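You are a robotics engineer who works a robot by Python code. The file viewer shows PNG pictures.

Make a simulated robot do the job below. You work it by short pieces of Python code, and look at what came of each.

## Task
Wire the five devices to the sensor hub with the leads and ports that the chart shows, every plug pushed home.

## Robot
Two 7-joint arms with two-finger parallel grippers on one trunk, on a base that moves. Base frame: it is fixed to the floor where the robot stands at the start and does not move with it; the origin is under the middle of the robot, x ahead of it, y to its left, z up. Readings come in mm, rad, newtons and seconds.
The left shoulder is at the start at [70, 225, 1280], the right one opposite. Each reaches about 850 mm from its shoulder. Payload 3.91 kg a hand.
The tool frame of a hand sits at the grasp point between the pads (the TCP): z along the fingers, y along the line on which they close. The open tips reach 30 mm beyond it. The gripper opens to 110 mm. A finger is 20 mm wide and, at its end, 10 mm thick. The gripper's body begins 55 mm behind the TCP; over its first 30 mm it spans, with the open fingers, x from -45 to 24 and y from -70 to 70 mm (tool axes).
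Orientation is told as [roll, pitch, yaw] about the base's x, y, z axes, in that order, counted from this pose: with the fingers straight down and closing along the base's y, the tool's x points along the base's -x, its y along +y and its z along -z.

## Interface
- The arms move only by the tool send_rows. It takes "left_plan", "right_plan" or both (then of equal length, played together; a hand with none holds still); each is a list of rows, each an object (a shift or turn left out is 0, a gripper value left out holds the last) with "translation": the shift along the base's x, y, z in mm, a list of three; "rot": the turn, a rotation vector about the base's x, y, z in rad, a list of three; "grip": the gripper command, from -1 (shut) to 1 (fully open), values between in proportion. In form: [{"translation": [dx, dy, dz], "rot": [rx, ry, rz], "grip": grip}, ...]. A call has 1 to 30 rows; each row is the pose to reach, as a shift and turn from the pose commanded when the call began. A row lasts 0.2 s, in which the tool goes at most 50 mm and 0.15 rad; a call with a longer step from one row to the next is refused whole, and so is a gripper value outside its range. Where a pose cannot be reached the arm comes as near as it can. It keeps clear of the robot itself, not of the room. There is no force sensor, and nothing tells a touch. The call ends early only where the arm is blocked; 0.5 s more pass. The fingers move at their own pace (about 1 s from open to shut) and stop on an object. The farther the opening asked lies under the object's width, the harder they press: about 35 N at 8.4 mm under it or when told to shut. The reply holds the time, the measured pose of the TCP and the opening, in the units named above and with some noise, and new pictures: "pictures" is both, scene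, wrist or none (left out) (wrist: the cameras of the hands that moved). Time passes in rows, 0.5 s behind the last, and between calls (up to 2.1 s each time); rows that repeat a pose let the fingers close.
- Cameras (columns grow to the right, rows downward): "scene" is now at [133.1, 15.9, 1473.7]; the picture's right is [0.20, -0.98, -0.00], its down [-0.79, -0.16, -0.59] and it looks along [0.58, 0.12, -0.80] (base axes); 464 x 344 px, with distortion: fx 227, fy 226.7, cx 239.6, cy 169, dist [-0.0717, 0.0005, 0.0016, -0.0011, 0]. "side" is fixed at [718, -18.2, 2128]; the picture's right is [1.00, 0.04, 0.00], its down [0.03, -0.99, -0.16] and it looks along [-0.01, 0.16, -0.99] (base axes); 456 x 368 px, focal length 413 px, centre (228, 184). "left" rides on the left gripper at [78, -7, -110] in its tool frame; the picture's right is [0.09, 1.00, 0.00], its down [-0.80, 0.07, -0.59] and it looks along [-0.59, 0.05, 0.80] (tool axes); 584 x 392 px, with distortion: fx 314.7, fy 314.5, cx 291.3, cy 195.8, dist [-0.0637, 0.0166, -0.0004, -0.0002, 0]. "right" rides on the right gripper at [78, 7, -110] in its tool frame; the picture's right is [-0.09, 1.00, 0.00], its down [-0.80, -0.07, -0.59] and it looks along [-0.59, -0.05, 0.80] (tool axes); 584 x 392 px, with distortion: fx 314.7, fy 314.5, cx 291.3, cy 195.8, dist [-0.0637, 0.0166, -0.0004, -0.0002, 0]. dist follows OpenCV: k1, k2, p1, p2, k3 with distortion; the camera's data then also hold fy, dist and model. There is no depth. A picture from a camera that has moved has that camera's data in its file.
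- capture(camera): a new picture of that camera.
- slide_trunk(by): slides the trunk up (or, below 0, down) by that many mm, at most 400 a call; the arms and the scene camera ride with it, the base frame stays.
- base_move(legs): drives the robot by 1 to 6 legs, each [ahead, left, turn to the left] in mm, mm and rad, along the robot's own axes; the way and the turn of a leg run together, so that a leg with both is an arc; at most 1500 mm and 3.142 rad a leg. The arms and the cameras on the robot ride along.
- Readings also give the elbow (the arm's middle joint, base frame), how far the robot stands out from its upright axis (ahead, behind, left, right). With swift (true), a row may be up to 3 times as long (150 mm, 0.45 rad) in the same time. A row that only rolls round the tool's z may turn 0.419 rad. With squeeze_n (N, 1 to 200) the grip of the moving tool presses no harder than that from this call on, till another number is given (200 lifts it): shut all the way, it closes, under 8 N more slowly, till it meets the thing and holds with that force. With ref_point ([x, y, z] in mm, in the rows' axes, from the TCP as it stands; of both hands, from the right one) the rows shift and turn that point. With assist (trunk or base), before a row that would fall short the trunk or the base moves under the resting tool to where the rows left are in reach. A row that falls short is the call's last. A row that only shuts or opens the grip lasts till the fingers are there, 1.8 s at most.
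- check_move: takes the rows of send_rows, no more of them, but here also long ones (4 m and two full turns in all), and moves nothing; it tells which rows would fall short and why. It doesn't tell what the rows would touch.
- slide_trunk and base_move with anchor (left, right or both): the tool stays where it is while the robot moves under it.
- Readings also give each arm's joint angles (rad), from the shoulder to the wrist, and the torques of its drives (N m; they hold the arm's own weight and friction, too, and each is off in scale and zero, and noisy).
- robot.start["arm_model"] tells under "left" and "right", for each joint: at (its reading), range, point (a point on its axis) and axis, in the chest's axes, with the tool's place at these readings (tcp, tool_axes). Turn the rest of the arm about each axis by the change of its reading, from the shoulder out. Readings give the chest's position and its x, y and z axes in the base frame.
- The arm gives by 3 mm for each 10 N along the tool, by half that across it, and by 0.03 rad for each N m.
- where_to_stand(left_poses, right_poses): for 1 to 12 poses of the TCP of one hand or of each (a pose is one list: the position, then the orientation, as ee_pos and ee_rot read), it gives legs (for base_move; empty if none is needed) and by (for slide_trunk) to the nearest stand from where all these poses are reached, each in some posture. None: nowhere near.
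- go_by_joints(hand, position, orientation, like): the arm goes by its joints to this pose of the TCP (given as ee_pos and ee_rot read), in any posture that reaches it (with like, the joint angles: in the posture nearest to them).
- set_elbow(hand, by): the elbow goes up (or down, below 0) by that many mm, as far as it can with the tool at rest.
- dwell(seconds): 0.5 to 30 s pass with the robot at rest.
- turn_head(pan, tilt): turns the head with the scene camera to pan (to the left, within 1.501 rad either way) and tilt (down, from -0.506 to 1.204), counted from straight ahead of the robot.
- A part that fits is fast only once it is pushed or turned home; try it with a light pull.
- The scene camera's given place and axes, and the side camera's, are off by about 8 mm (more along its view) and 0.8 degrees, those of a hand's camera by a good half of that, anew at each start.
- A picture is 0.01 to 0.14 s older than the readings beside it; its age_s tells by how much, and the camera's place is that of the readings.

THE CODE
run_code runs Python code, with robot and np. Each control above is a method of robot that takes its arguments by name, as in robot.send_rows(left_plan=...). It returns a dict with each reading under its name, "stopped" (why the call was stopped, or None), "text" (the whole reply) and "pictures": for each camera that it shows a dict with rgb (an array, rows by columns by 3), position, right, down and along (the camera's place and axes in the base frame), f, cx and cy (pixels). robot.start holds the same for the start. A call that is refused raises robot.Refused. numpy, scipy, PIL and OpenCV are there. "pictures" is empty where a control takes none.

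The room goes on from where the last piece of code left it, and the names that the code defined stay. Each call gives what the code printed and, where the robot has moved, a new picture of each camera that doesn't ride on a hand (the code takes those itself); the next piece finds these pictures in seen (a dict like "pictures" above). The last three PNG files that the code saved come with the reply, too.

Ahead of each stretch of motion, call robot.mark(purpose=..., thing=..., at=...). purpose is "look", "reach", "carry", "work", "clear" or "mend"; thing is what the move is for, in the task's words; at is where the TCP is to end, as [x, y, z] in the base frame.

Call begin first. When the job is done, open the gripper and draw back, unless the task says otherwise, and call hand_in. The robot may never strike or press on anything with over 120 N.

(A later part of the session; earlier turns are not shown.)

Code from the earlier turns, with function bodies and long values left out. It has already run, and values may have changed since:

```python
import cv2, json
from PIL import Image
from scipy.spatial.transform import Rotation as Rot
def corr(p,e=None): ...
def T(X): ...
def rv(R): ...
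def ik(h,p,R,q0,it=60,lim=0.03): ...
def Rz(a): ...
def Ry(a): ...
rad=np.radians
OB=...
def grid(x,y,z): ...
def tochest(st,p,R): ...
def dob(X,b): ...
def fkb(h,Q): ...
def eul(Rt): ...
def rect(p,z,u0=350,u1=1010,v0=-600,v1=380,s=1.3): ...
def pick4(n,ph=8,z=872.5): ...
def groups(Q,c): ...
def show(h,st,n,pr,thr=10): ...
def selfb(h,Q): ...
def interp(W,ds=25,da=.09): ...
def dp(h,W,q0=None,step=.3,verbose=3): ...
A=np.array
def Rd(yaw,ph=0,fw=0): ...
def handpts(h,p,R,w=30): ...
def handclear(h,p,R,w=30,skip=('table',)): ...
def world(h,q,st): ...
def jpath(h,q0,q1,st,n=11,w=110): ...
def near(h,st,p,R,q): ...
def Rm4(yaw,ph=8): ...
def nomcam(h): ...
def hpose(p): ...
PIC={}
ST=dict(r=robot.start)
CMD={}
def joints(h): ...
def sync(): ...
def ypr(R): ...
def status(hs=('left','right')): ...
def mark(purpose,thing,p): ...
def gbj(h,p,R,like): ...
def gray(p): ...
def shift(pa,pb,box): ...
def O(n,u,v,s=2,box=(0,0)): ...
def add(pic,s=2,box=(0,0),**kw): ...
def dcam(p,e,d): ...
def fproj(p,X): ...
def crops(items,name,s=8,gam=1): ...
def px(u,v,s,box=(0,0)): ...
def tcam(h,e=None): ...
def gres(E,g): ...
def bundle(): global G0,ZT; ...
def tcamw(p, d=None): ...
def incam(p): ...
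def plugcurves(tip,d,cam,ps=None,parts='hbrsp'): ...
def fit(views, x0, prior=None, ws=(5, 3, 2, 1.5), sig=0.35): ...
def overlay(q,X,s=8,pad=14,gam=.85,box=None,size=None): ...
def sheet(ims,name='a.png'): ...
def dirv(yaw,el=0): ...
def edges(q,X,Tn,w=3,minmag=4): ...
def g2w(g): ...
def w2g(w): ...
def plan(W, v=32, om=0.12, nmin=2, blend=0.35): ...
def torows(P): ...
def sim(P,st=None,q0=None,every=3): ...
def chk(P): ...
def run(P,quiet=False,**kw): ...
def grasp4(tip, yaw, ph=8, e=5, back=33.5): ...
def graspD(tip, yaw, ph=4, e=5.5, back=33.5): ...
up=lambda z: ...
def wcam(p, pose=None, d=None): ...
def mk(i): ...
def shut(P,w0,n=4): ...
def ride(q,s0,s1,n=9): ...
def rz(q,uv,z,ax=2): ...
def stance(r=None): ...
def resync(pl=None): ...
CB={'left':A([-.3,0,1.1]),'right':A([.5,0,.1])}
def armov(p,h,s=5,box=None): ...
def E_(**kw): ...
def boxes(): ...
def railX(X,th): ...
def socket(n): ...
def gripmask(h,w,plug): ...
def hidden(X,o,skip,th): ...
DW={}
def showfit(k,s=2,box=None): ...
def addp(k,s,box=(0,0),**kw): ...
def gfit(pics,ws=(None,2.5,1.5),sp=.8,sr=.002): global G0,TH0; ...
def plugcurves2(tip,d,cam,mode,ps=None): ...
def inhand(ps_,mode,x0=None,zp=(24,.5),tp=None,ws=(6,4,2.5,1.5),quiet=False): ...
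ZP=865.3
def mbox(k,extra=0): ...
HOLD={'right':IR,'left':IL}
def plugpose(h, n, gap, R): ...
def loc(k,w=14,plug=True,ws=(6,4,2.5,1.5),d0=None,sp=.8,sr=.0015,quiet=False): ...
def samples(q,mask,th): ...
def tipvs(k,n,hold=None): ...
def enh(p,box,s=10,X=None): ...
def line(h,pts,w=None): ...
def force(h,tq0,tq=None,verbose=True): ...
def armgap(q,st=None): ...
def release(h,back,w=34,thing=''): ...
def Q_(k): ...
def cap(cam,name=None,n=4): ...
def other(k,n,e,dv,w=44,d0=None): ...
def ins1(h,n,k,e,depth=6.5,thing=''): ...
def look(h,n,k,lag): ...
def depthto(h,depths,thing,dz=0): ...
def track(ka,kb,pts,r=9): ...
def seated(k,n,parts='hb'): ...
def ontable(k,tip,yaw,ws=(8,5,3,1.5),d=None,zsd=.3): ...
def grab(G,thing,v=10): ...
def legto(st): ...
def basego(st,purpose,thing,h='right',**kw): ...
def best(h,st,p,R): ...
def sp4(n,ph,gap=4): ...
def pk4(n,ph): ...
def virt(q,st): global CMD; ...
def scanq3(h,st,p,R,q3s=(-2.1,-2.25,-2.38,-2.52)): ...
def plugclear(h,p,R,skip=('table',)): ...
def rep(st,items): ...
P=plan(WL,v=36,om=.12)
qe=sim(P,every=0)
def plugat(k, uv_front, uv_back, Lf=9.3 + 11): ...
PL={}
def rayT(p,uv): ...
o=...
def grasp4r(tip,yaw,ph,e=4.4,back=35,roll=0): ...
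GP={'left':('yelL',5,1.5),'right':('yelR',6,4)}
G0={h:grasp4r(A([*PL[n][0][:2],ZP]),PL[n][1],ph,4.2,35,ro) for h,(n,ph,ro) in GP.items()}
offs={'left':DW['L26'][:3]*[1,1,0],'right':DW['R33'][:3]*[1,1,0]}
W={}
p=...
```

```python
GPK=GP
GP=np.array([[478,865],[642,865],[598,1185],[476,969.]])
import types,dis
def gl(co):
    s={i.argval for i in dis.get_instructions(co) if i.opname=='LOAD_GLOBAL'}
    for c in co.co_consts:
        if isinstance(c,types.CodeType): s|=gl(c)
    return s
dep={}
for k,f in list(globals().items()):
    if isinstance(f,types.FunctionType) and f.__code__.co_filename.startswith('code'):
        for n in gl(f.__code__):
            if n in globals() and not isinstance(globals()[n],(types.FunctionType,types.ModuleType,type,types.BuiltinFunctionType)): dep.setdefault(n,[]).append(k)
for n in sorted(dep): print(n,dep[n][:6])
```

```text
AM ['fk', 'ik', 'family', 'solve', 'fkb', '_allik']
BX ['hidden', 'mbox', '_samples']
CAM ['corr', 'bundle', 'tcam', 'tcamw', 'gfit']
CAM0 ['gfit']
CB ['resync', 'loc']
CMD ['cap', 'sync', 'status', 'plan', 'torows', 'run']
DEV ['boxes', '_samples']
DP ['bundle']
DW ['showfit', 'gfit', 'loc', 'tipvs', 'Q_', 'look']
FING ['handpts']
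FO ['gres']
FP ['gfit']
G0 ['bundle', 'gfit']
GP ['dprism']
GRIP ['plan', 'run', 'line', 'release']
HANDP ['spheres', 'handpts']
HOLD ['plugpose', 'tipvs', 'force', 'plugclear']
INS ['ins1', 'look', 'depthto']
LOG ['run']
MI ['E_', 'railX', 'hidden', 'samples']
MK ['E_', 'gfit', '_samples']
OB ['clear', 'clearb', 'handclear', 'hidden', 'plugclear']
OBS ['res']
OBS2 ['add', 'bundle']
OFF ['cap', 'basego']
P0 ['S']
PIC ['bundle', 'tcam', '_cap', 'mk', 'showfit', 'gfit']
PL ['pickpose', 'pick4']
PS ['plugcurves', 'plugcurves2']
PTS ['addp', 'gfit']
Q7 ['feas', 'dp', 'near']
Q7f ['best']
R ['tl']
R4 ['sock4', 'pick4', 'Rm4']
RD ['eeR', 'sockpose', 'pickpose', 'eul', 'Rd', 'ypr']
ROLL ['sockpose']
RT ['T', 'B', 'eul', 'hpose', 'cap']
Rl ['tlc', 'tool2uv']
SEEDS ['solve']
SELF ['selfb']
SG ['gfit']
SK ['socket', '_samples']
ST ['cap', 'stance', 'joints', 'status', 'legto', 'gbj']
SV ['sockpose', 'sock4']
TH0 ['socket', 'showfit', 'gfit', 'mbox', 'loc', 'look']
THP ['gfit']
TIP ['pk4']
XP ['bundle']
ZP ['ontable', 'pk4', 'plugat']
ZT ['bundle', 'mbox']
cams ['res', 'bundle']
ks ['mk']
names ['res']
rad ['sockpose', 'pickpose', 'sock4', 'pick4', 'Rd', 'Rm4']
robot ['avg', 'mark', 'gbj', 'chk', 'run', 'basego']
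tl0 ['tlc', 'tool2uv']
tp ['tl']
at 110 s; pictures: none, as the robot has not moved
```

```python
GPK={'left':('yelL',5,1.5),'right':('yelR',6,4)}
GG={h:grasp4r(A([*PL[n][0][:2],ZP]),PL[n][1],ph,4.2,35,ro) for h,(n,ph,ro) in GPK.items()}
offs={'left':DW['L26'][:3]*[1,1,0],'right':DW['R33'][:3]*[1,1,0]}
W={}
for h in GG:
    p,R=GG[h];pp=p-offs[h]-R[:,2]*24;W[h]=[((CMD[h][0]+pp)/2+up(12),Rot.from_rotvec(rv(R@CMD[h][1].T)*.6).as_matrix()@CMD[h][1],32),(pp,R,28)];print(h,p,handclear(h,p,R,30))
P=plan(W,v=24,om=.1);qe=sim(P,every=2)
sim({h:[(GG[h][0],GG[h][1],20)] for h in GG},q0=qe)
txt=robot.check_move(**torows(P))['text'];print(txt);assert 'every row' in txt
mark('reach','yellow lead',W['right'][-1][0]);run(P)
cap('left','L27');cap('right','R34')
sheet([PIC['L27']['rgb'],PIC['R34']['rgb']],'a.png')
```

```text
left [925.33 223.99 890.99] (18, 'wall')
right [ 930.79 -419.74  890.9 ] (15, 'wall')
   l 0 [843. 186. 970.] [ 1.29  0.59 -1.7   1.36 -1.19 -0.1   0.67]  arm 93 self 198 (35, 'LB')
   l 2 [876. 202. 956.] [ 1.29  0.53 -1.72  1.18 -1.15 -0.05  0.57]  arm 68 self 190 (65, 'LB')
   l 4 [911. 219. 927.] [ 1.26  0.4  -1.76  0.88 -1.09  0.04  0.43]  arm 42 self 174 (32, 'wall')
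   l 6 [924. 226. 915.] [ 1.24  0.32 -1.79  0.72 -1.07  0.1   0.37]  arm 32 self 164 (19, 'wall')
left 7 rows; min arm 32 (19, 'wall') margin 0.28
   r 0 [ 868. -384.  955.] [ 1.32  1.   -1.82  1.22 -1.06  0.14  0.16]  arm 49 self 244 (52, 'topPV')
   r 2 [ 893. -399.  948.] [ 1.3   0.94 -1.82  1.09 -1.03  0.17  0.17]  arm 41 self 238 (48, 'wall')
   r 4 [ 920. -414.  925.] [ 1.25  0.82 -1.83  0.85 -0.97  0.24  0.16]  arm 25 self 223 (25, 'wall')
   r 6 [ 930. -420.  915.] [ 1.22  0.76 -1.84  0.73 -0.95  0.29  0.15]  arm 19 self 215 (15, 'wall')
right 7 rows; min arm 19 (15, 'wall') margin 0.40
   l 0 [925. 224. 891.] [ 1.19  0.25 -1.82  0.58 -1.03  0.14  0.33]  arm 32 self 152 (18, 'wall')
left 1 rows; min arm 32 (18, 'wall') margin 0.44
   r 0 [ 931. -420.  891.] [ 1.17  0.69 -1.86  0.61 -0.9   0.33  0.13]  arm 7 self 204 (15, 'wall')
right 1 rows; min arm 7 (15, 'wall') margin 0.56
every row is in reach
t 112.8 stop None stance [ 345.2   -15.43    4.25 1399.  ]
  left [925.26 227.37 914.6 ] cmd [924.03 225.89 914.89] w 28.4 q [ 1.24  0.34 -1.77  0.75 -1.08  0.07  0.37] arm clr 32 elb [ 662.  317. 1303.]
  right [ 931.1 -422.6  915.7] cmd [ 930.17 -420.15  914.71] w 28.5 q [ 1.23  0.79 -1.82  0.76 -0.96  0.26  0.14] arm clr 21 elb [ 652. -416. 1319.]
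at 113 s; pictures: scene, side, a.png
```

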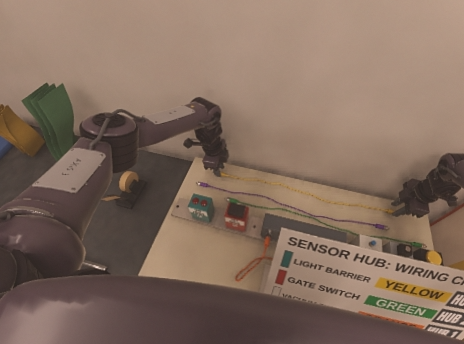

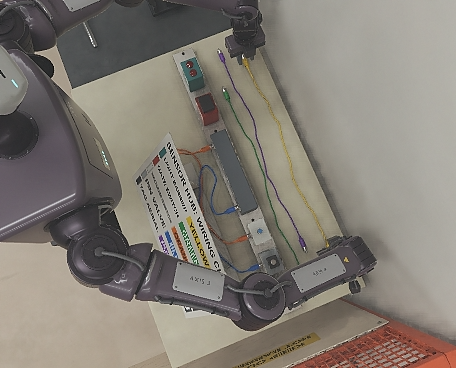

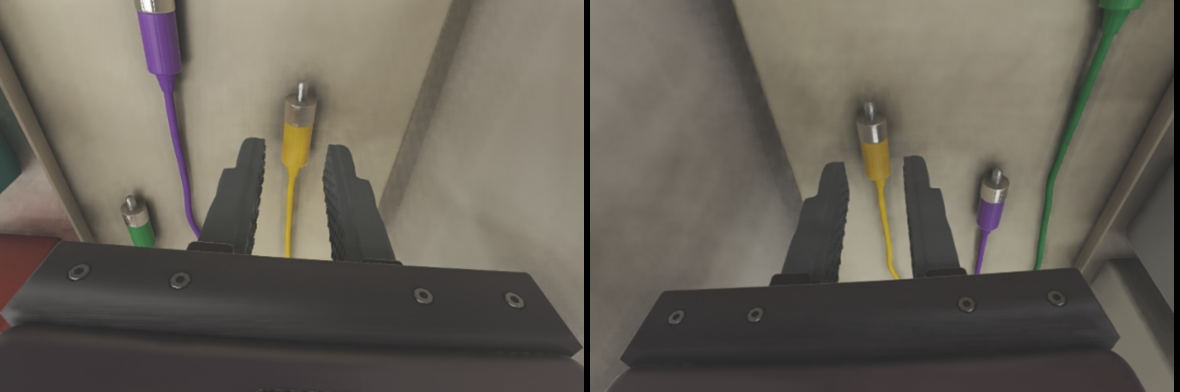

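```python
ims=[]
tl_,yl_=ontable('L27',PL['yelL'][0]-[1,1,0],PL['yelL'][1],d=np.zeros(6),zsd=1.5);ims.append(ontable.im)
tr_,yr_=ontable('R34',PL['yelR'][0]+[0,2,0],PL['yelR'][1],d=np.zeros(6),zsd=1.5);ims.append(ontable.im)
sheet(ims,'a.png')
for k in('L27','R34'): p=PIC[k];print(k,'read-cmd',p['read'][0]-p['pose'][0],'cam-cmd',hpose(p)[0]+hpose(p)[1]@CB[p['cam']]-p['pose'][0])
print(scanq3('right',stance(),*GG['right'],(-1.6,-1.7,-1.8,-1.9,-2.0,-2.1,-2.3)))
q=qe['right']
```

```text
L27 tip [925.55 255.01 866.17] yaw 90.8 rms 0.15
R34 tip [ 934.18 -448.5   864.88] yaw -89.2 rms 0.29
L27 read-cmd [ 1.23  1.47 -0.29] cam-cmd [0.91 1.64 0.01]
R34 read-cmd [ 0.93 -2.45  0.99] cam-cmd [ 0.77 -1.73  1.31]
-1.60: f131 c-6  -1.70: f135 c-1  -1.80: f139 c4  -1.90: f143 c10  -2.00: f146 c16  -2.10: f149 c22  -2.30: f150 c36
at 113 s; pictures: a.png
```

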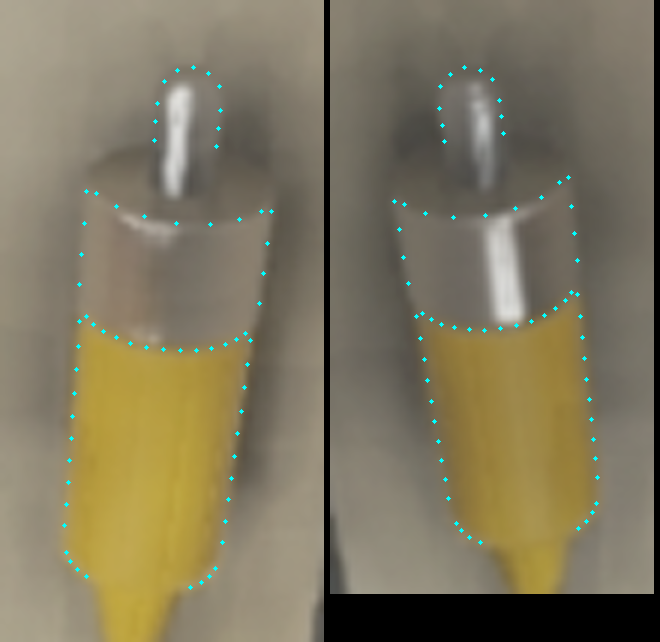

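```python
def armpts(h,q,st):
    p,R,P_,A_=fkb(h,q[None]);Rs=Rz(st[2]);o=np.array([st[0],st[1],st[3]])+Rs@[4.6,0,0];return P_[0]@Rs.T+o,A_[0]@Rs.T
q,_=ik('right',*tochest(stance(),*GG['right']),joints('right'));P_,A_=armpts('right',q,stance())
print(q,P_.round(),A_[3])
L_=np.linspace(0,1,13)[:,None];X=P_[1]+L_*(P_[3]-P_[1]);print(np.c_[X,dob(X,OB['chart'])].round())
cap('scene','S_y');cap('side','T9');sheet([cv2.resize(PIC['T9']['rgb'][220:368,40:400],None,fx=4,fy=4,interpolation=cv2.INTER_CUBIC)],'a.png')
```

```text
[ 1.16  0.69 -1.85  0.61 -0.91  0.32  0.12] [[ 427. -165. 1399.]
 [ 432. -235. 1399.]
 [ 500. -287. 1372.]
 [ 666. -395. 1299.]
 [ 910. -423. 1152.]
 [ 918. -440. 1079.]
 [ 922. -434. 1025.]] [0.52 0.25 0.82]
[[ 432. -235. 1399.  258.]
 [ 452. -248. 1391.  238.]
 [ 471. -261. 1383.  218.]
 [ 491. -275. 1374.  199.]
 [ 510. -288. 1366.  180.]
 [ 530. -301. 1357.  161.]
 [ 549. -315. 1349.  144.]
 [ 569. -328. 1341.  127.]
 [ 588. -341. 1332.  112.]
 [ 608. -355. 1324.   99.]
 [ 627. -368. 1316.   89.]
 [ 647. -381. 1307.   84.]
 [ 666. -395. 1299.   84.]]
at 113 s; pictures: a.png
```

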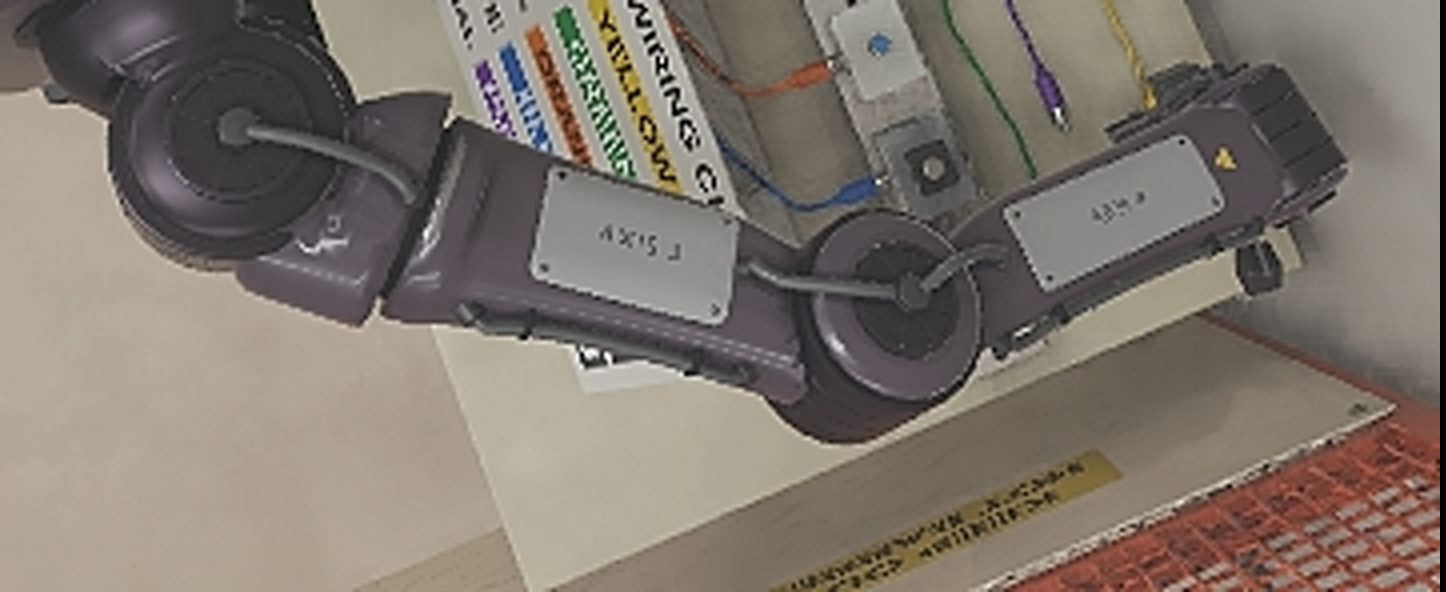

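```python
tl_,yl_=ontable('L27',tl_,yl_,d=np.zeros(6),zsd=.3);tr_,yr_=ontable('R34',tr_,yr_,d=np.zeros(6),zsd=.3)
GG={'left':grasp4r(A([tl_[0],tl_[1],ZP+.3]),yl_,5,4.4,35,1.5),'right':grasp4r(A([tr_[0],tr_[1],ZP-.5]),yr_,6,4.2,35,4)}
print({h:GG[h][0] for h in GG})
mark('reach','yellow lead',CMD['right'][0]);ST['r']=r=robot.set_elbow(hand='right',by=14);print(r['stopped']);status()
sim({h:[(GG[h][0],GG[h][1],20)] for h in GG})
grab(GG,'yellow lead')
cap('left','L28');cap('right','R35')
sheet([PIC['L28']['rgb'],PIC['R35']['rgb']],'a.png')
```

```text
L27 tip [925.62 254.63 865.48] yaw 90.7 rms 0.21
R34 tip [ 934.11 -448.72  865.23] yaw -89.3 rms 0.28
{'left': array([925.36, 221.87, 891.09]), 'right': array([ 931.92, -416.42,  890.4 ])}
None
t 113.5 stop None stance [ 345.29  -15.47    4.25 1399.1 ]
  left [925.44 227.28 914.7 ] cmd [924.03 225.89 914.89] w 28.4 q [ 1.24  0.34 -1.77  0.75 -1.08  0.07  0.37] arm clr 32 elb [ 662.  317. 1302.]
  right [ 931.23 -422.55  915.9 ] cmd [ 930.17 -420.15  914.71] w 28.5 q [ 1.29  0.78 -1.98  0.81 -0.88  0.33  0.23] arm clr 32 elb [ 656. -417. 1328.]
   l 0 [925. 222. 891.] [ 1.19  0.25 -1.8   0.59 -1.03  0.12  0.33]  arm 32 self 152 (18, 'wall')
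left 1 rows; min arm 32 (18, 'wall') margin 0.43
   r 0 [ 932. -416.  890.] [ 1.21  0.69 -1.99  0.66 -0.83  0.39  0.22]  arm 15 self 206 (13, 'wall')
right 1 rows; min arm 15 (13, 'wall') margin 0.57
t 115.9 stop None stance [ 346.37  -15.52    4.25 1398.7 ]
  left [925.31 224.06 892.  ] cmd [925.36 221.87 891.09] w 13.3 q [ 1.2   0.27 -1.79  0.62 -1.04  0.11  0.34] arm clr 31 elb [ 664.  297. 1287.]
  right [ 932.36 -416.59  891.8 ] cmd [ 931.92 -416.42  890.4 ] w 13.4 q [ 1.22  0.7  -1.99  0.67 -0.85  0.39  0.22] arm clr 18 elb [ 668. -394. 1309.]
at 116 s; pictures: scene, side, a.png
```

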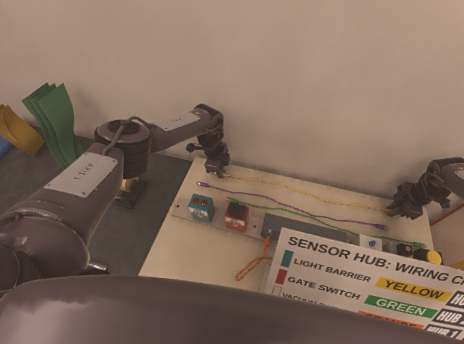

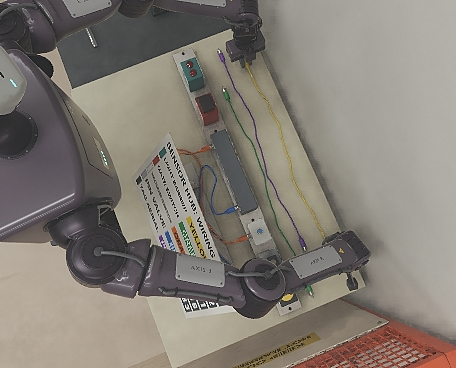

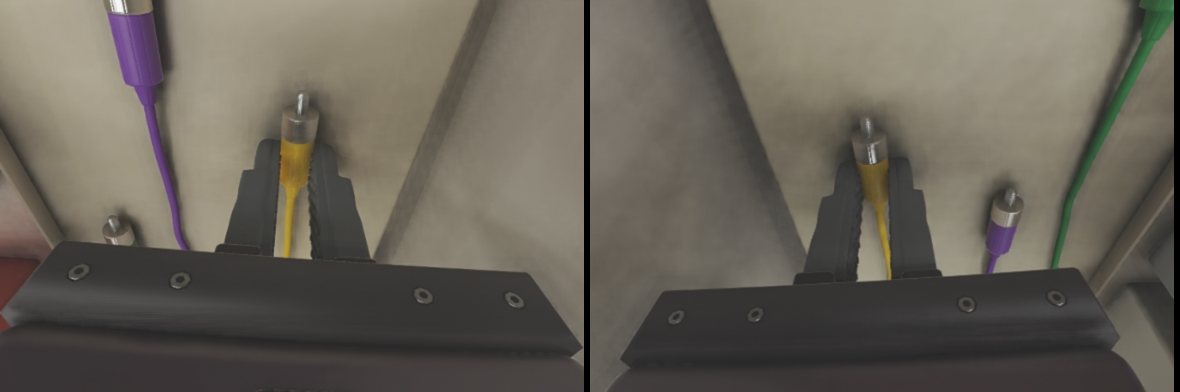

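```python
IL=inhand([PIC['L28']],4,x0=A([2,0,26,0,rad(-5)]),zp=(26,.5),tp=(-5,3));ims=list(inhand.ims)
IR=inhand([PIC['R35']],4,x0=A([2,0,26,0,rad(-6)]),zp=(26,.5),tp=(-6,3));ims+=list(inhand.ims)
HOLD['left']=IL;HOLD['right']=IR;sheet(ims,'a.png')
Rl=Rm4(0,6);Rr=Rm4(0,6)
pl=plugpose('left','LB',9,Rl)+up(48);pr=plugpose('right','H5',9,Rr)+up(45)
W={'left':[(A([921,217,950.]),Rm4(90,5),None),(A([870,212,1052.]),Rm4(88,5),None),(A([745,214,1064.]),Rm4(72,5),None),(A([672,218,1045.]),Rm4(22,6),None),(A([670,224,1010.]),Rm4(5,6),None),(pl,Rl,None)],
   'right':[(A([925,-411,950.]),Ry(rad(-3))@Rm4(-90,6),None),(A([872,-410,1052.]),Rm4(-88,6),None),(A([750,-400,1064.]),Rm4(-72,6),None),(A([692,-345,1045.]),Rm4(-22,7),None),(A([684,-245,1012.]),Rm4(-5,7),None),(pr,Rr,None)]}
P=plan(W,v=32,om=.13);qe=sim(P,every=2)
def chord(P):
    o=[]
    for a,b in zip(P['left'],P['right']):
        e=[(x[0]+x[1]@(HOLD[h][1]-60*HOLD[h][2])) for h,x in(('left',a),('right',b))];o.append((round(np.linalg.norm(e[0]-e[1]))+30,round((e[0][0]+e[1][0])/2),round((e[0][2]+e[1][2])/2)))
    return o
print(chord(P));print(chord({h:[CMD[h]] for h in CMD}))
print([plugclear('left',*a[:2]) for a in P['left']]);print([plugclear('right',*a[:2]) for a in P['right']]);print(armgap(qe))
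```

```text
left centre [ 2.96 -0.11 25.66] yaw,tilt [-0.06 -4.84] tip [35.84 -0.14 22.88] sd [0.26 0.12 0.43] [0.32 0.47] rms 0.27
right centre [ 3.16  0.   25.15] yaw,tilt [-0.94 -6.26] tip [35.96 -0.53 21.55] sd [0.49 0.13 0.69] [0.34 0.54] rms 0.25
   l 0 [925. 221. 897.] [ 1.2   0.28 -1.78  0.64 -1.05  0.11  0.35]  arm 31 self 155 (18, 'wall')
   l 2 [919. 217. 946.] [ 1.28  0.38 -1.74  0.84 -1.16  0.06  0.41]  arm 29 self 173 (23, 'wall')
   l 4 [ 895.  214. 1003.] [ 1.36  0.53 -1.67  1.15 -1.27 -0.    0.52]  arm 48 self 194 (47, 'wall')
   l 6 [ 855.  213. 1049.] [ 1.42  0.67 -1.62  1.44 -1.36 -0.03  0.61]  arm 82 self 211 (84, 'LB')
   l 8 [ 793.  213. 1059.] [ 1.41  0.83 -1.61  1.73 -1.38 -0.06  0.62]  arm 137 self 228 (58, 'topLB')
   l 10 [ 740.  214. 1061.] [ 1.41  0.93 -1.63  1.94 -1.39 -0.08  0.49]  arm 182 self 197 (58, 'topLB')
   l 12 [ 714.  216. 1056.] [ 1.41  0.97 -1.66  2.02 -1.39 -0.09  0.28]  arm 201 self 176 (53, 'topLB')
   l 14 [ 693.  217. 1050.] [ 1.4   0.99 -1.69  2.07 -1.39 -0.1   0.06]  arm 213 self 159 (53, 'topLB')
   l 16 [ 675.  219. 1041.] [ 1.39  1.   -1.72  2.11 -1.38 -0.13 -0.17]  arm 207 self 147 (60, 'LB')
   l 18 [ 671.  222. 1021.] [ 1.37  0.98 -1.76  2.08 -1.35 -0.17 -0.39]  arm 206 self 152 (52, 'LB')
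   l 20 [ 674.  225. 1000.] [ 1.34  0.96 -1.8   2.03 -1.31 -0.21 -0.54]  arm 204 self 164 (43, 'LB')
   l 22 [680. 225. 985.] [ 1.32  0.93 -1.81  1.97 -1.28 -0.22 -0.62]  arm 204 self 177 (36, 'LB')
   l 23 [681. 226. 983.] [ 1.32  0.93 -1.82  1.97 -1.27 -0.22 -0.63]  arm 204 self 179 (35, 'LB')
left 24 rows; min arm 29 (18, 'wall') margin 0.08
   r 0 [ 931. -416.  897.] [ 1.23  0.72 -1.98  0.71 -0.85  0.37  0.22]  arm 19 self 210 (14, 'wall')
   r 2 [ 924. -412.  946.] [ 1.35  0.85 -1.95  0.93 -0.96  0.28  0.25]  arm 44 self 229 (21, 'wall')
   r 4 [ 898. -410. 1003.] [ 1.49  1.   -1.93  1.18 -1.1   0.21  0.27]  arm 61 self 247 (45, 'wall')
   r 6 [ 857. -409. 1049.] [ 1.61  1.16 -1.92  1.42 -1.23  0.16  0.27]  arm 63 self 262 (79, 'topPV')
   r 8 [ 797. -404. 1059.] [ 1.65  1.34 -1.92  1.68 -1.28  0.09  0.2 ]  arm 38 self 278 (47, 'topPV')
   r 10 [ 747. -392. 1061.] [ 1.67  1.47 -1.93  1.88 -1.31  0.04  0.04]  arm 27 self 267 (46, 'topPV')
   r 12 [ 725. -377. 1056.] [ 1.66  1.48 -1.95  1.96 -1.32  0.01 -0.15]  arm 26 self 242 (41, 'topPV')
   r 14 [ 709. -360. 1050.] [ 1.65  1.47 -1.96  2.02 -1.32 -0.02 -0.33]  arm 27 self 221 (43, 'topPV')
   r 16 [ 693. -333. 1041.] [ 1.63  1.42 -1.99  2.09 -1.31 -0.06 -0.47]  arm 31 self 194 (43, 'gusR')
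   r 18 [ 686. -275. 1022.] [ 1.57  1.23 -2.01  2.13 -1.25 -0.12 -0.45]  arm 38 self 163 (43, 'VS')
   r 20 [ 683. -217. 1000.] [ 1.5   1.   -2.02  2.11 -1.19 -0.17 -0.38]  arm 40 self 149 (39, 'hub')
   r 22 [ 682. -171.  981.] [ 1.44  0.82 -2.01  2.06 -1.16 -0.21 -0.3 ]  arm 33 self 147 (36, 'hub')
   r 23 [ 682. -165.  978.] [ 1.43  0.8  -2.01  2.05 -1.16 -0.22 -0.3 ]  arm 32 self 147 (36, 'hub')
right 24 rows; min arm 19 (14, 'wall') margin 0.14
[(614, 929, 871), (611, 927, 890), (606, 922, 920), (604, 910, 949), (602, 896, 977), (600, 880, 1004), (599, 854, 1023), (597, 822, 1031), (596, 790, 1034), (593, 757, 1036), (589, 732, 1035), (585, 716, 1033), (582, 703, 1031), (579, 691, 1028), (576, 679, 1025), (572, 668, 1021), (562, 659, 1016), (542, 654, 1006), (519, 652, 996), (495, 651, 986), (469, 652, 975), (442, 653, 964), (426, 654, 957), (421, 655, 955)]
[(616, 930, 865)]
[(67, 'wall'), (69, 'wall'), (73, 'wall'), (84, 'wall'), (98, 'wall'), (107, 'LB'), (95, 'LB'), (77, 'topLB'), (60, 'topLB'), (56, 'topLB'), (55, 'topLB'), (53, 'topLB'), (51, 'topLB'), (50, 'topLB'), (50, 'topLB'), (50, 'topLB'), (49, 'topLB'), (43, 'topLB'), (37, 'LB'), (28, 'LB'), (19, 'LB'), (11, 'LB'), (8, 'LB'), (7, 'LB')]
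[(59, 'wall'), (61, 'wall'), (67, 'wall'), (79, 'wall'), (93, 'wall'), (106, 'topTA'), (92, 'topPV'), (69, 'topPV'), (50, 'topPV'), (44, 'topPV'), (44, 'topPV'), (42, 'topPV'), (39, 'topPV'), (36, 'topPV'), (34, 'topPV'), (34, 'topPV'), (39, 'topPV'), (30, 'topVS'), (24, 'topVS'), (27, 'VS'), (23, 'hub'), (13, 'hub'), (8, 'hub'), (7, 'hub')]
274.4039626133132
at 116 s; pictures: a.png
```

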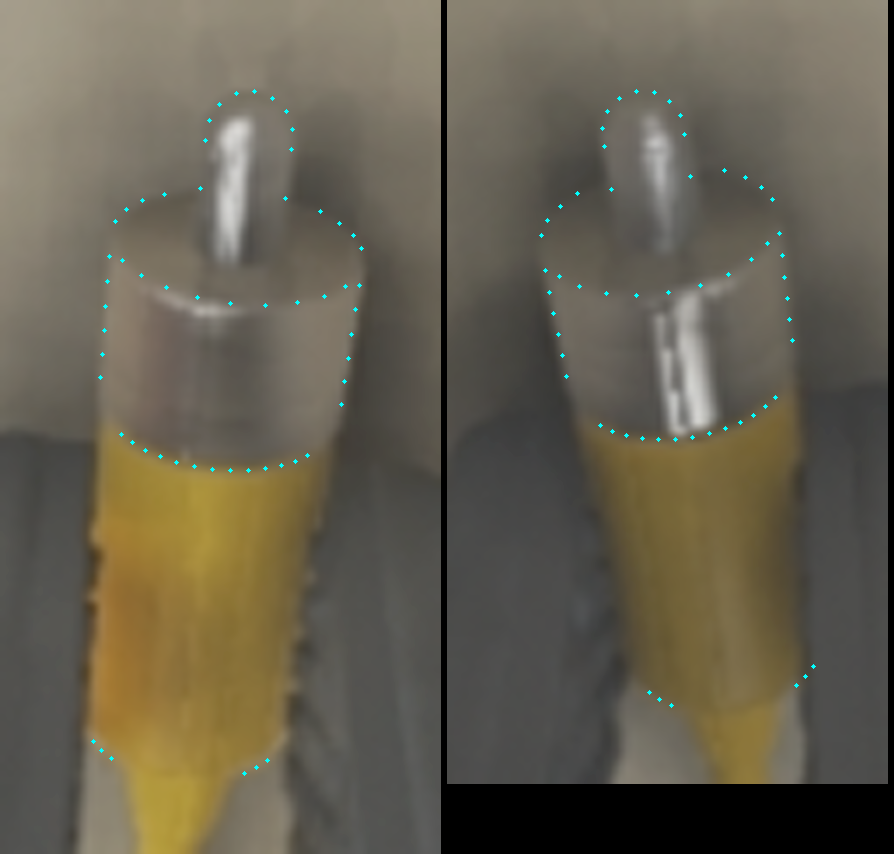

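```python
W={'left':[(A([921,219,950.]),Rm4(90,5),None),(A([870,217,1056.]),Rm4(88,5),None),(A([745,221,1070.]),Rm4(73,5),None),(A([670,222,1048.]),Rm4(22,6),None),(A([668,225,1012.]),Rm4(5,6),None),(pl,Rl,None)],
   'right':[(A([925,-412,950.]),Ry(rad(-3))@Rm4(-90,6),None),(A([872,-411,1056.]),Rm4(-88,6),None),(A([750,-402,1070.]),Rm4(-73,6),None),(A([690,-348,1048.]),Rm4(-22,7),None),(A([683,-245,1014.]),Rm4(-5,7),None),(pr,Rr,None)]}
P=plan(W,v=32,om=.13);qe=sim(P,every=0);print(chord(P))
txt=robot.check_move(**torows(P))['text'];print(txt);assert 'every row' in txt
mark('carry','yellow lead',pr);run(P)
cap('left','L29');cap('right','R36')
sheet([PIC['L29']['rgb'],PIC['R36']['rgb']],'a.png')
```

```text
left 24 rows; min arm 29 (18, 'wall') margin 0.07
right 24 rows; min arm 19 (14, 'wall') margin 0.13
[(615, 929, 871), (612, 927, 890), (609, 922, 921), (608, 910, 951), (607, 896, 979), (606, 880, 1007), (605, 855, 1027), (604, 823, 1035), (603, 790, 1039), (601, 757, 1041), (597, 732, 1041), (593, 715, 1038), (589, 702, 1035), (586, 689, 1032), (584, 677, 1029), (579, 666, 1025), (568, 657, 1019), (547, 652, 1009), (522, 650, 999), (496, 650, 988), (470, 651, 977), (443, 653, 965), (426, 654, 958), (421, 655, 955)]
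every row is in reach
t 121.8 stop None stance [ 344.81  -14.82    4.25 1398.2 ]
  left [681.5  225.98 985.3 ] cmd [680.75 225.53 982.71] w 13.3 q [ 1.52  0.88 -2.06  1.99 -1.15 -0.15 -0.57] arm clr 201 elb [ 585.  450. 1379.]
  right [ 682.45 -165.29  980.2 ] cmd [ 681.91 -164.84  978.4 ] w 13.4 q [ 1.49  0.79 -2.07  2.06 -1.13 -0.2  -0.29] arm clr 31 elb [ 667. -419. 1371.]
at 122 s; pictures: scene, side, a.png
```

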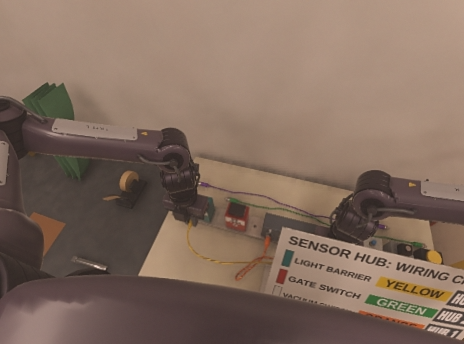

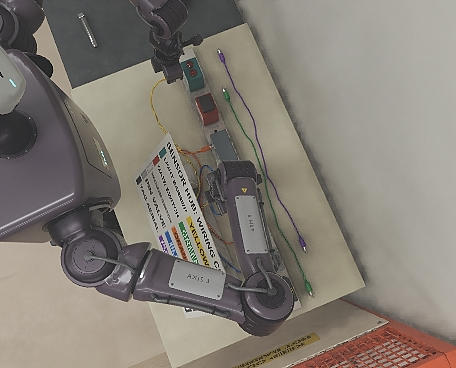

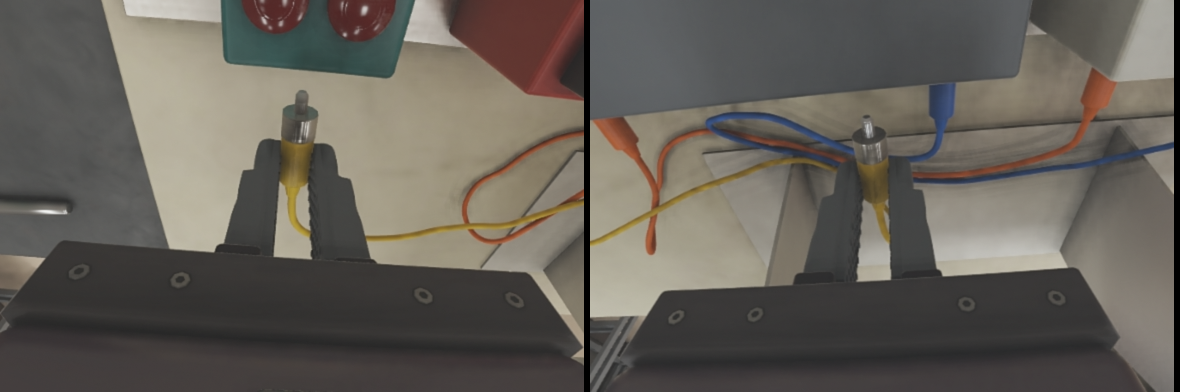

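```python
loc('L29',sp=2.5,sr=.004);loc('R36',sp=2.5,sr=.004)
IL=inhand([PIC['L29']],4,x0=HOLD['left'][0],zp=(26,.5),tp=(-5,3));ims=list(inhand.ims)
IR=inhand([PIC['R36']],4,x0=HOLD['right'][0],zp=(26,.5),tp=(-6,3));ims+=list(inhand.ims)
sheet(ims,'a.png');sheet([showfit('L29',1.6),showfit('R36',1.6)],'b.png')
q=Q_('R36')
for uv in((340,154),(322,160),(258,150),(210,128),(160,115),(120,122)):
    print(uv,[rz(q,A(uv,float),z,2)[:2].round().tolist() for z in(862,880,900,915)])
s_=dict(PIC['T9']);Image.fromarray(rect(s_,890,560,800,-420,60,3)).save('c.png')
```

```text
L29 d [1.06 1.16 1.45] [-0.05 -0.06  0.16] sd [0.19 0.2  0.42] 39 med 0.15 read-cmd [0.75 0.45 2.59] cam-cmd [-1.04  1.55  1.5 ]
R36 d [ 1.36 -0.32  2.13] [0.05 0.04 0.32] sd [0.51 0.5  1.15] 66 med 0.22 read-cmd [ 0.54 -0.45  1.8 ] cam-cmd [0.69 0.92 1.76]
left centre [ 2.87 -0.03 26.2 ] yaw,tilt [-0.49 -5.72] tip [35.7  -0.31 22.91] sd [0.2  0.09 0.33] [0.24 0.38] rms 0.25
right centre [ 2.8  -0.43 25.86] yaw,tilt [ 0.82 -7.03] tip [35.55  0.04 21.82] sd [0.28 0.13 0.39] [0.32 0.41] rms 0.28
(340, 154) [[627.0, -205.0], [640.0, -202.0], [655.0, -200.0], [665.0, -198.0]]
(322, 160) [[623.0, -190.0], [636.0, -188.0], [651.0, -187.0], [662.0, -186.0]]
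(258, 150) [[638.0, -138.0], [650.0, -141.0], [663.0, -145.0], [673.0, -147.0]]
(210, 128) [[661.0, -104.0], [671.0, -110.0], [683.0, -117.0], [691.0, -122.0]]
(160, 115) [[676.0, -69.0], [685.0, -78.0], [695.0, -88.0], [702.0, -96.0]]
(120, 122) [[674.0, -36.0], [683.0, -48.0], [693.0, -61.0], [700.0, -71.0]]
at 122 s; pictures: a.png, b.png, c.png
```

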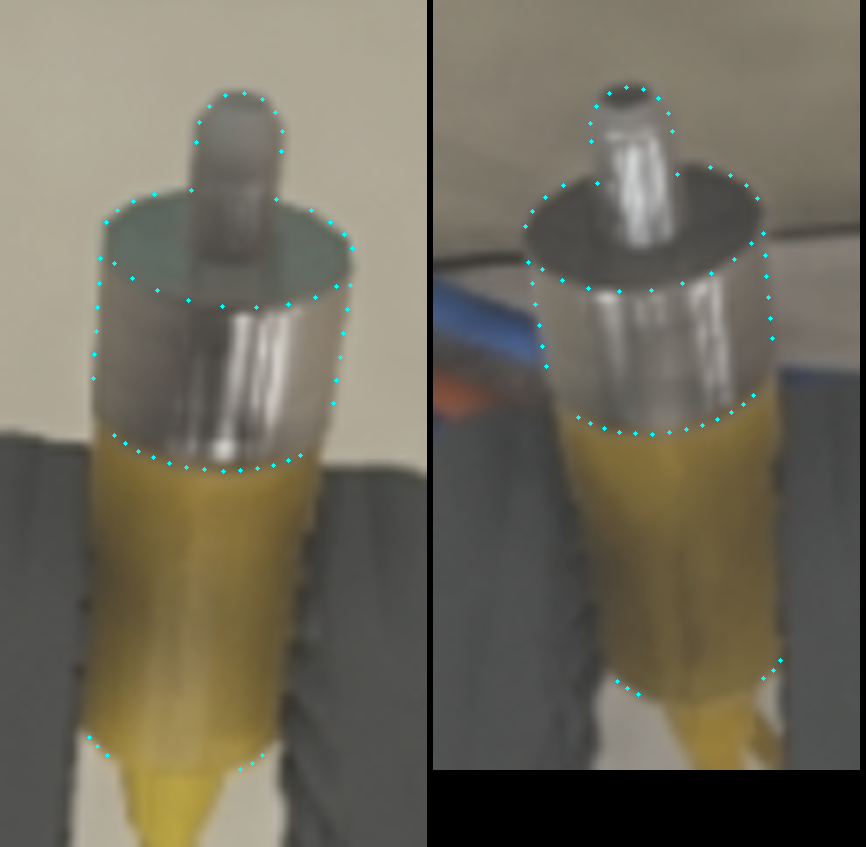

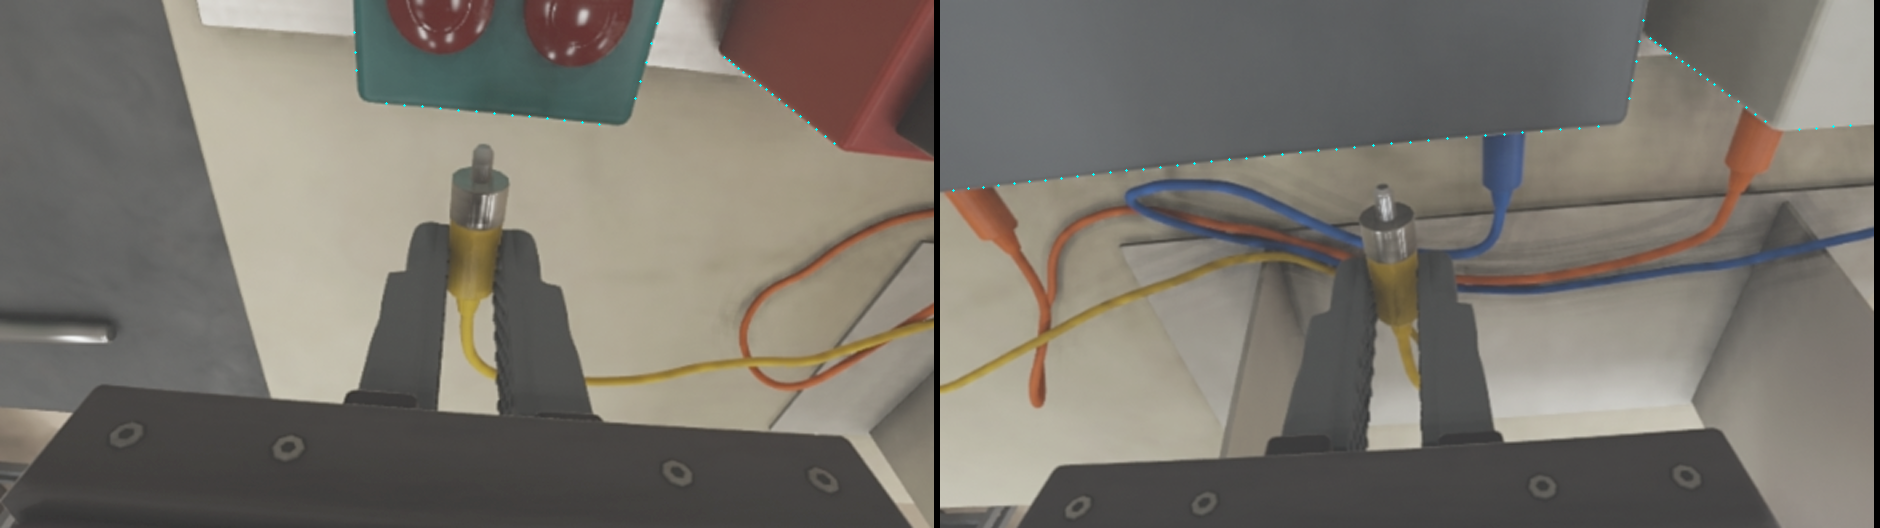

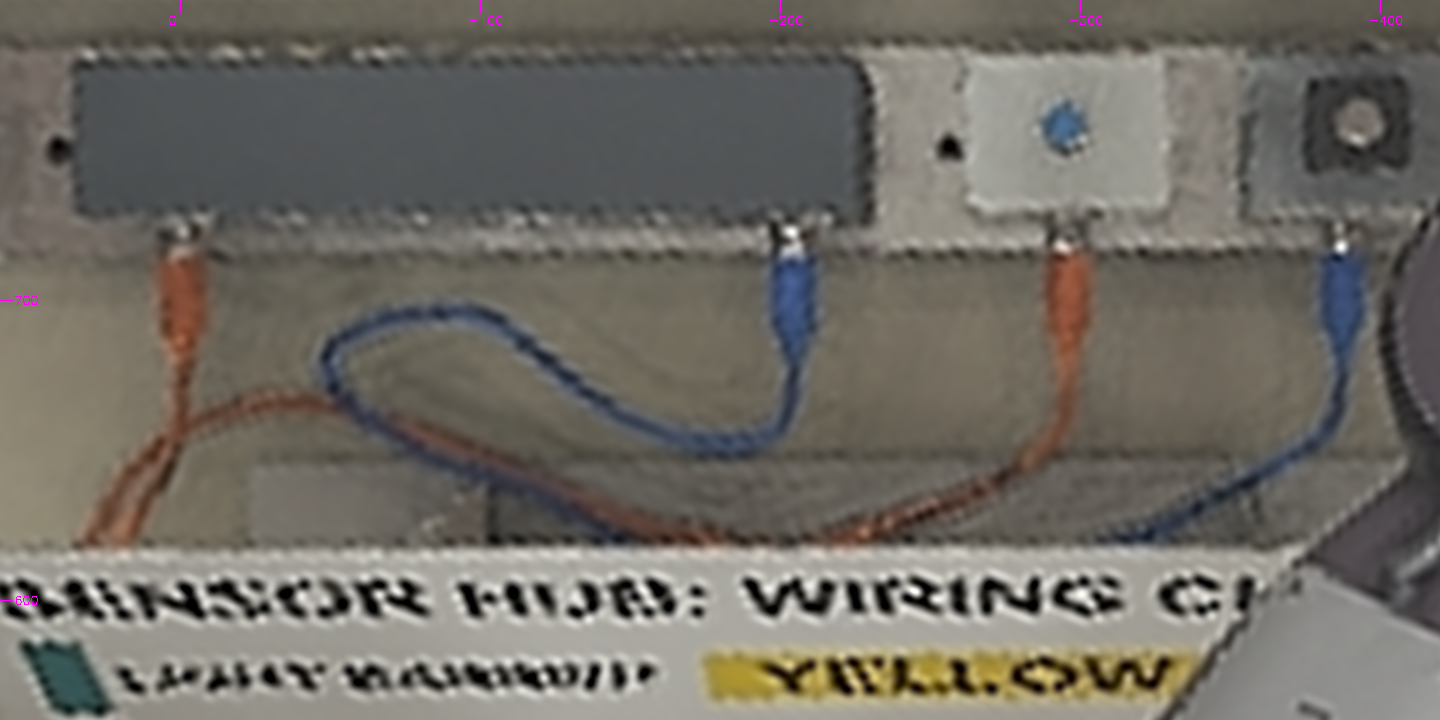

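```python
def sethold(h,x,k=.5):
    c=x[0].copy();c[1]*=k;c[3]*=k;d=A([np.cos(c[3])*np.cos(c[4]),np.sin(c[3])*np.cos(c[4]),np.sin(c[4])]);tip=x[1].copy();HOLD[h]=(c,tip,d)
sethold('left',IL);sethold('right',IR)
def down(spec,thing,gap=4):
    W={}
    for h,(n,R,off) in spec.items():
        p=plugpose(h,n,gap,R)-off;W[h]=[(p+[-3,0,15],R,None),(p,R,None)]
    P=plan(W,v=16);sim(P,every=0)
    for h in P: print([plugclear(h,*a[:2]) for a in P[h]])
    mark('carry',thing,p);run(P)
Rl=Rm4(0,5.7);Rr=Rm4(0,7)
down({'left':('LB',Rl,DW['L29'][:3]),'right':('H5',Rr,DW['R36'][:3]*[.8,1,.9])},'yellow lead')
cap('left','L30');cap('right','R37')
loc('L30',d0=DW['L29'],sp=2.,sr=.003);loc('R37',d0=DW['R36'],sp=2.,sr=.003);print(tipvs('L30','LB'),tipvs('R37','H5'))
sheet([showfit('L30',1.6),showfit('R37',1.6)],'b.png')
```

```text
left 6 rows; min arm 199 (24, 'topLB') margin 0.33
right 6 rows; min arm 30 (26, 'hub') margin 0.35
[(7, 'LB'), (7, 'LB'), (6, 'LB'), (5, 'LB'), (3, 'LB'), (3, 'LB')]
[(7, 'hub'), (7, 'hub'), (6, 'hub'), (5, 'hub'), (4, 'hub'), (3, 'hub')]
t 124.2 stop None stance [ 345.04  -14.81    4.25 1398.2 ]
  left [686.64 224.99 934.8 ] cmd [684.7 224.2 933.1] w 13.3 q [ 1.41  0.82 -2.09  1.86 -1.04 -0.2  -0.64] arm clr 202 elb [ 597.  436. 1355.]
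  right [ 687.65 -164.44  933.5 ] cmd [ 686.7  -163.95  932.29] w 13.4 q [ 1.39  0.74 -2.09  1.92 -1.04 -0.23 -0.37] arm clr 38 elb [ 670. -402. 1346.]
L30 d [2.23 1.34 0.9 ] [0.01 0.02 0.03] sd [0.44 0.7  1.85] 23 med 0.10 read-cmd [1.95 0.79 1.7 ] cam-cmd [0.08 1.51 2.39]
R37 d [2.27 0.39 3.4 ] [0.07 0.07 0.3 ] sd [0.55 0.57 0.76] 44 med 0.30 read-cmd [ 0.95 -0.49  1.21] cam-cmd [ 1.18 -0.18  2.19]
(array([-2.84,  0.2 , -0.55]), array([1., 0., 0.])) (array([-2.85,  0.91,  1.44]), array([ 1., -0., -0.]))
at 124 s; pictures: scene, side, b.png
```

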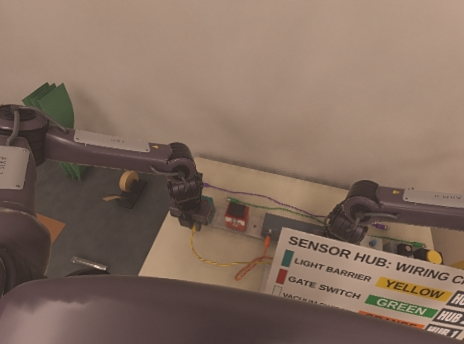

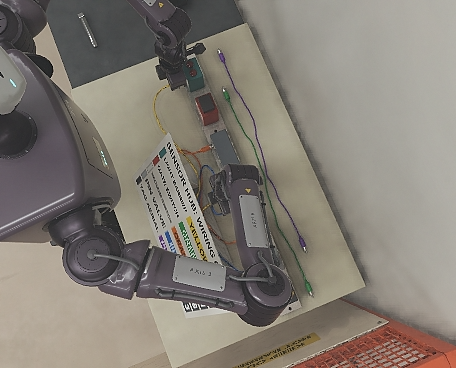

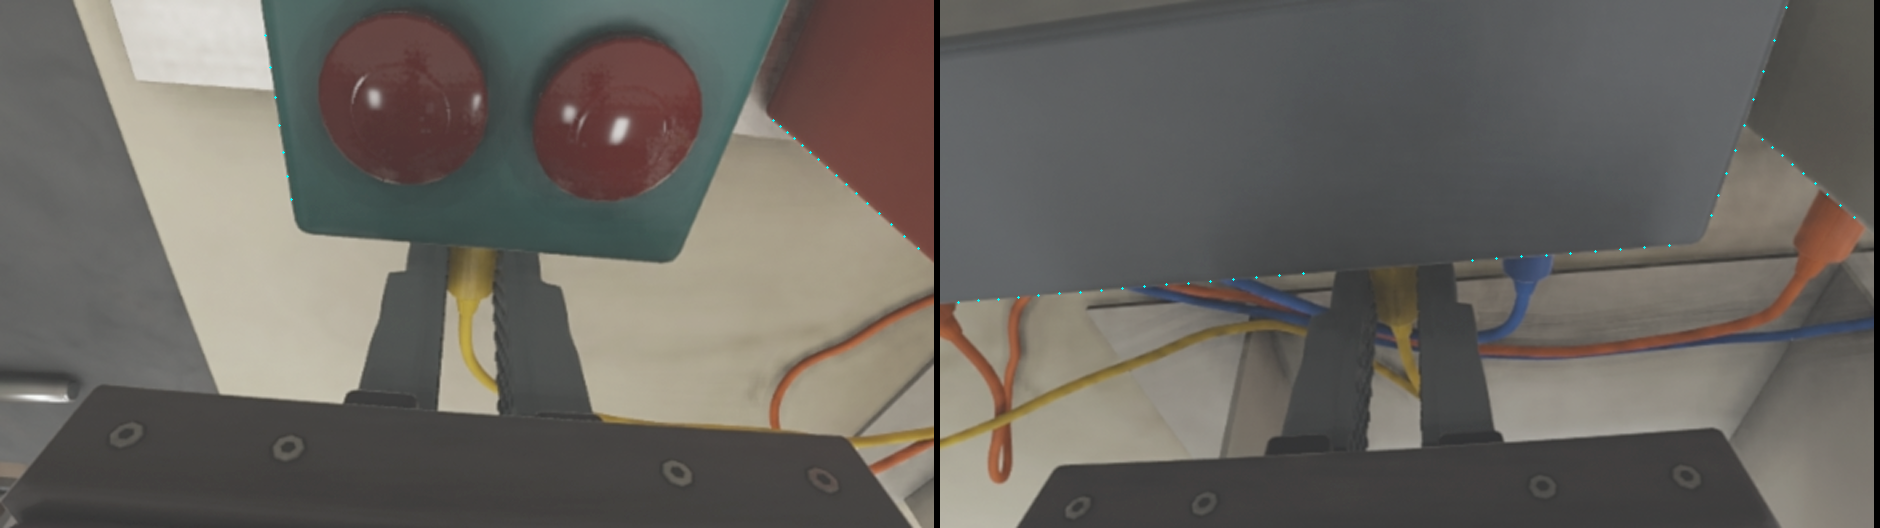

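```python
_gripmask=gripmask
def gripmask(h,w,plug):
    if w is not None and w>0: return _gripmask(h,w,plug)
    c=tcam(h);m=np.zeros((392,584),np.uint8)
    cv2.fillConvexPoly(m,cv2.convexHull(np.clip(fproj(c,grid([-24,25],[-57,57],[-55,-85])),-2000,2000).round().astype(np.int32)),1);m[335:]=1;return cv2.dilate(m,np.ones((7,7),np.uint8))
loc('L30',w=0,d0=DW['L30'],sp=2.,sr=.003,ws=(3,2,1.5));loc('R37',w=0,d0=DW['R37'],sp=2.,sr=.003,ws=(3,2,1.5));print(tipvs('L30','LB'),tipvs('R37','H5'))
loc('R37',w=0,d0=DW['R36'],sp=2.,sr=.003,ws=(3,2,1.5));print(tipvs('R37','H5'))
sheet([showfit('L30',3,(120,0,584,200))],'a.png');sheet([showfit('R37',3,(0,0,584,220))],'b.png')
```

```text
L30 d [2.23 1.34 0.9 ] [0.01 0.02 0.03] sd [0.44 0.7  1.85] 23 med 0.10 read-cmd [1.95 0.79 1.7 ] cam-cmd [0.08 1.51 2.39]
R37 d [2.21 0.3  3.27] [0.09 0.07 0.3 ] sd [0.55 0.57 0.75] 50 med 0.31 read-cmd [ 0.95 -0.49  1.21] cam-cmd [ 1.18 -0.18  2.19]
(array([-2.84,  0.2 , -0.55]), array([1., 0., 0.])) (array([-2.92,  0.83,  1.32]), array([ 1., -0., -0.]))
R37 d [2.21 0.31 3.29] [0.09 0.07 0.3 ] sd [0.55 0.56 0.75] 50 med 0.36 read-cmd [ 0.95 -0.49  1.21] cam-cmd [ 1.18 -0.18  2.19]
(array([-2.91,  0.84,  1.34]), array([ 1., -0., -0.]))
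at 124 s; pictures: a.png, b.png
```

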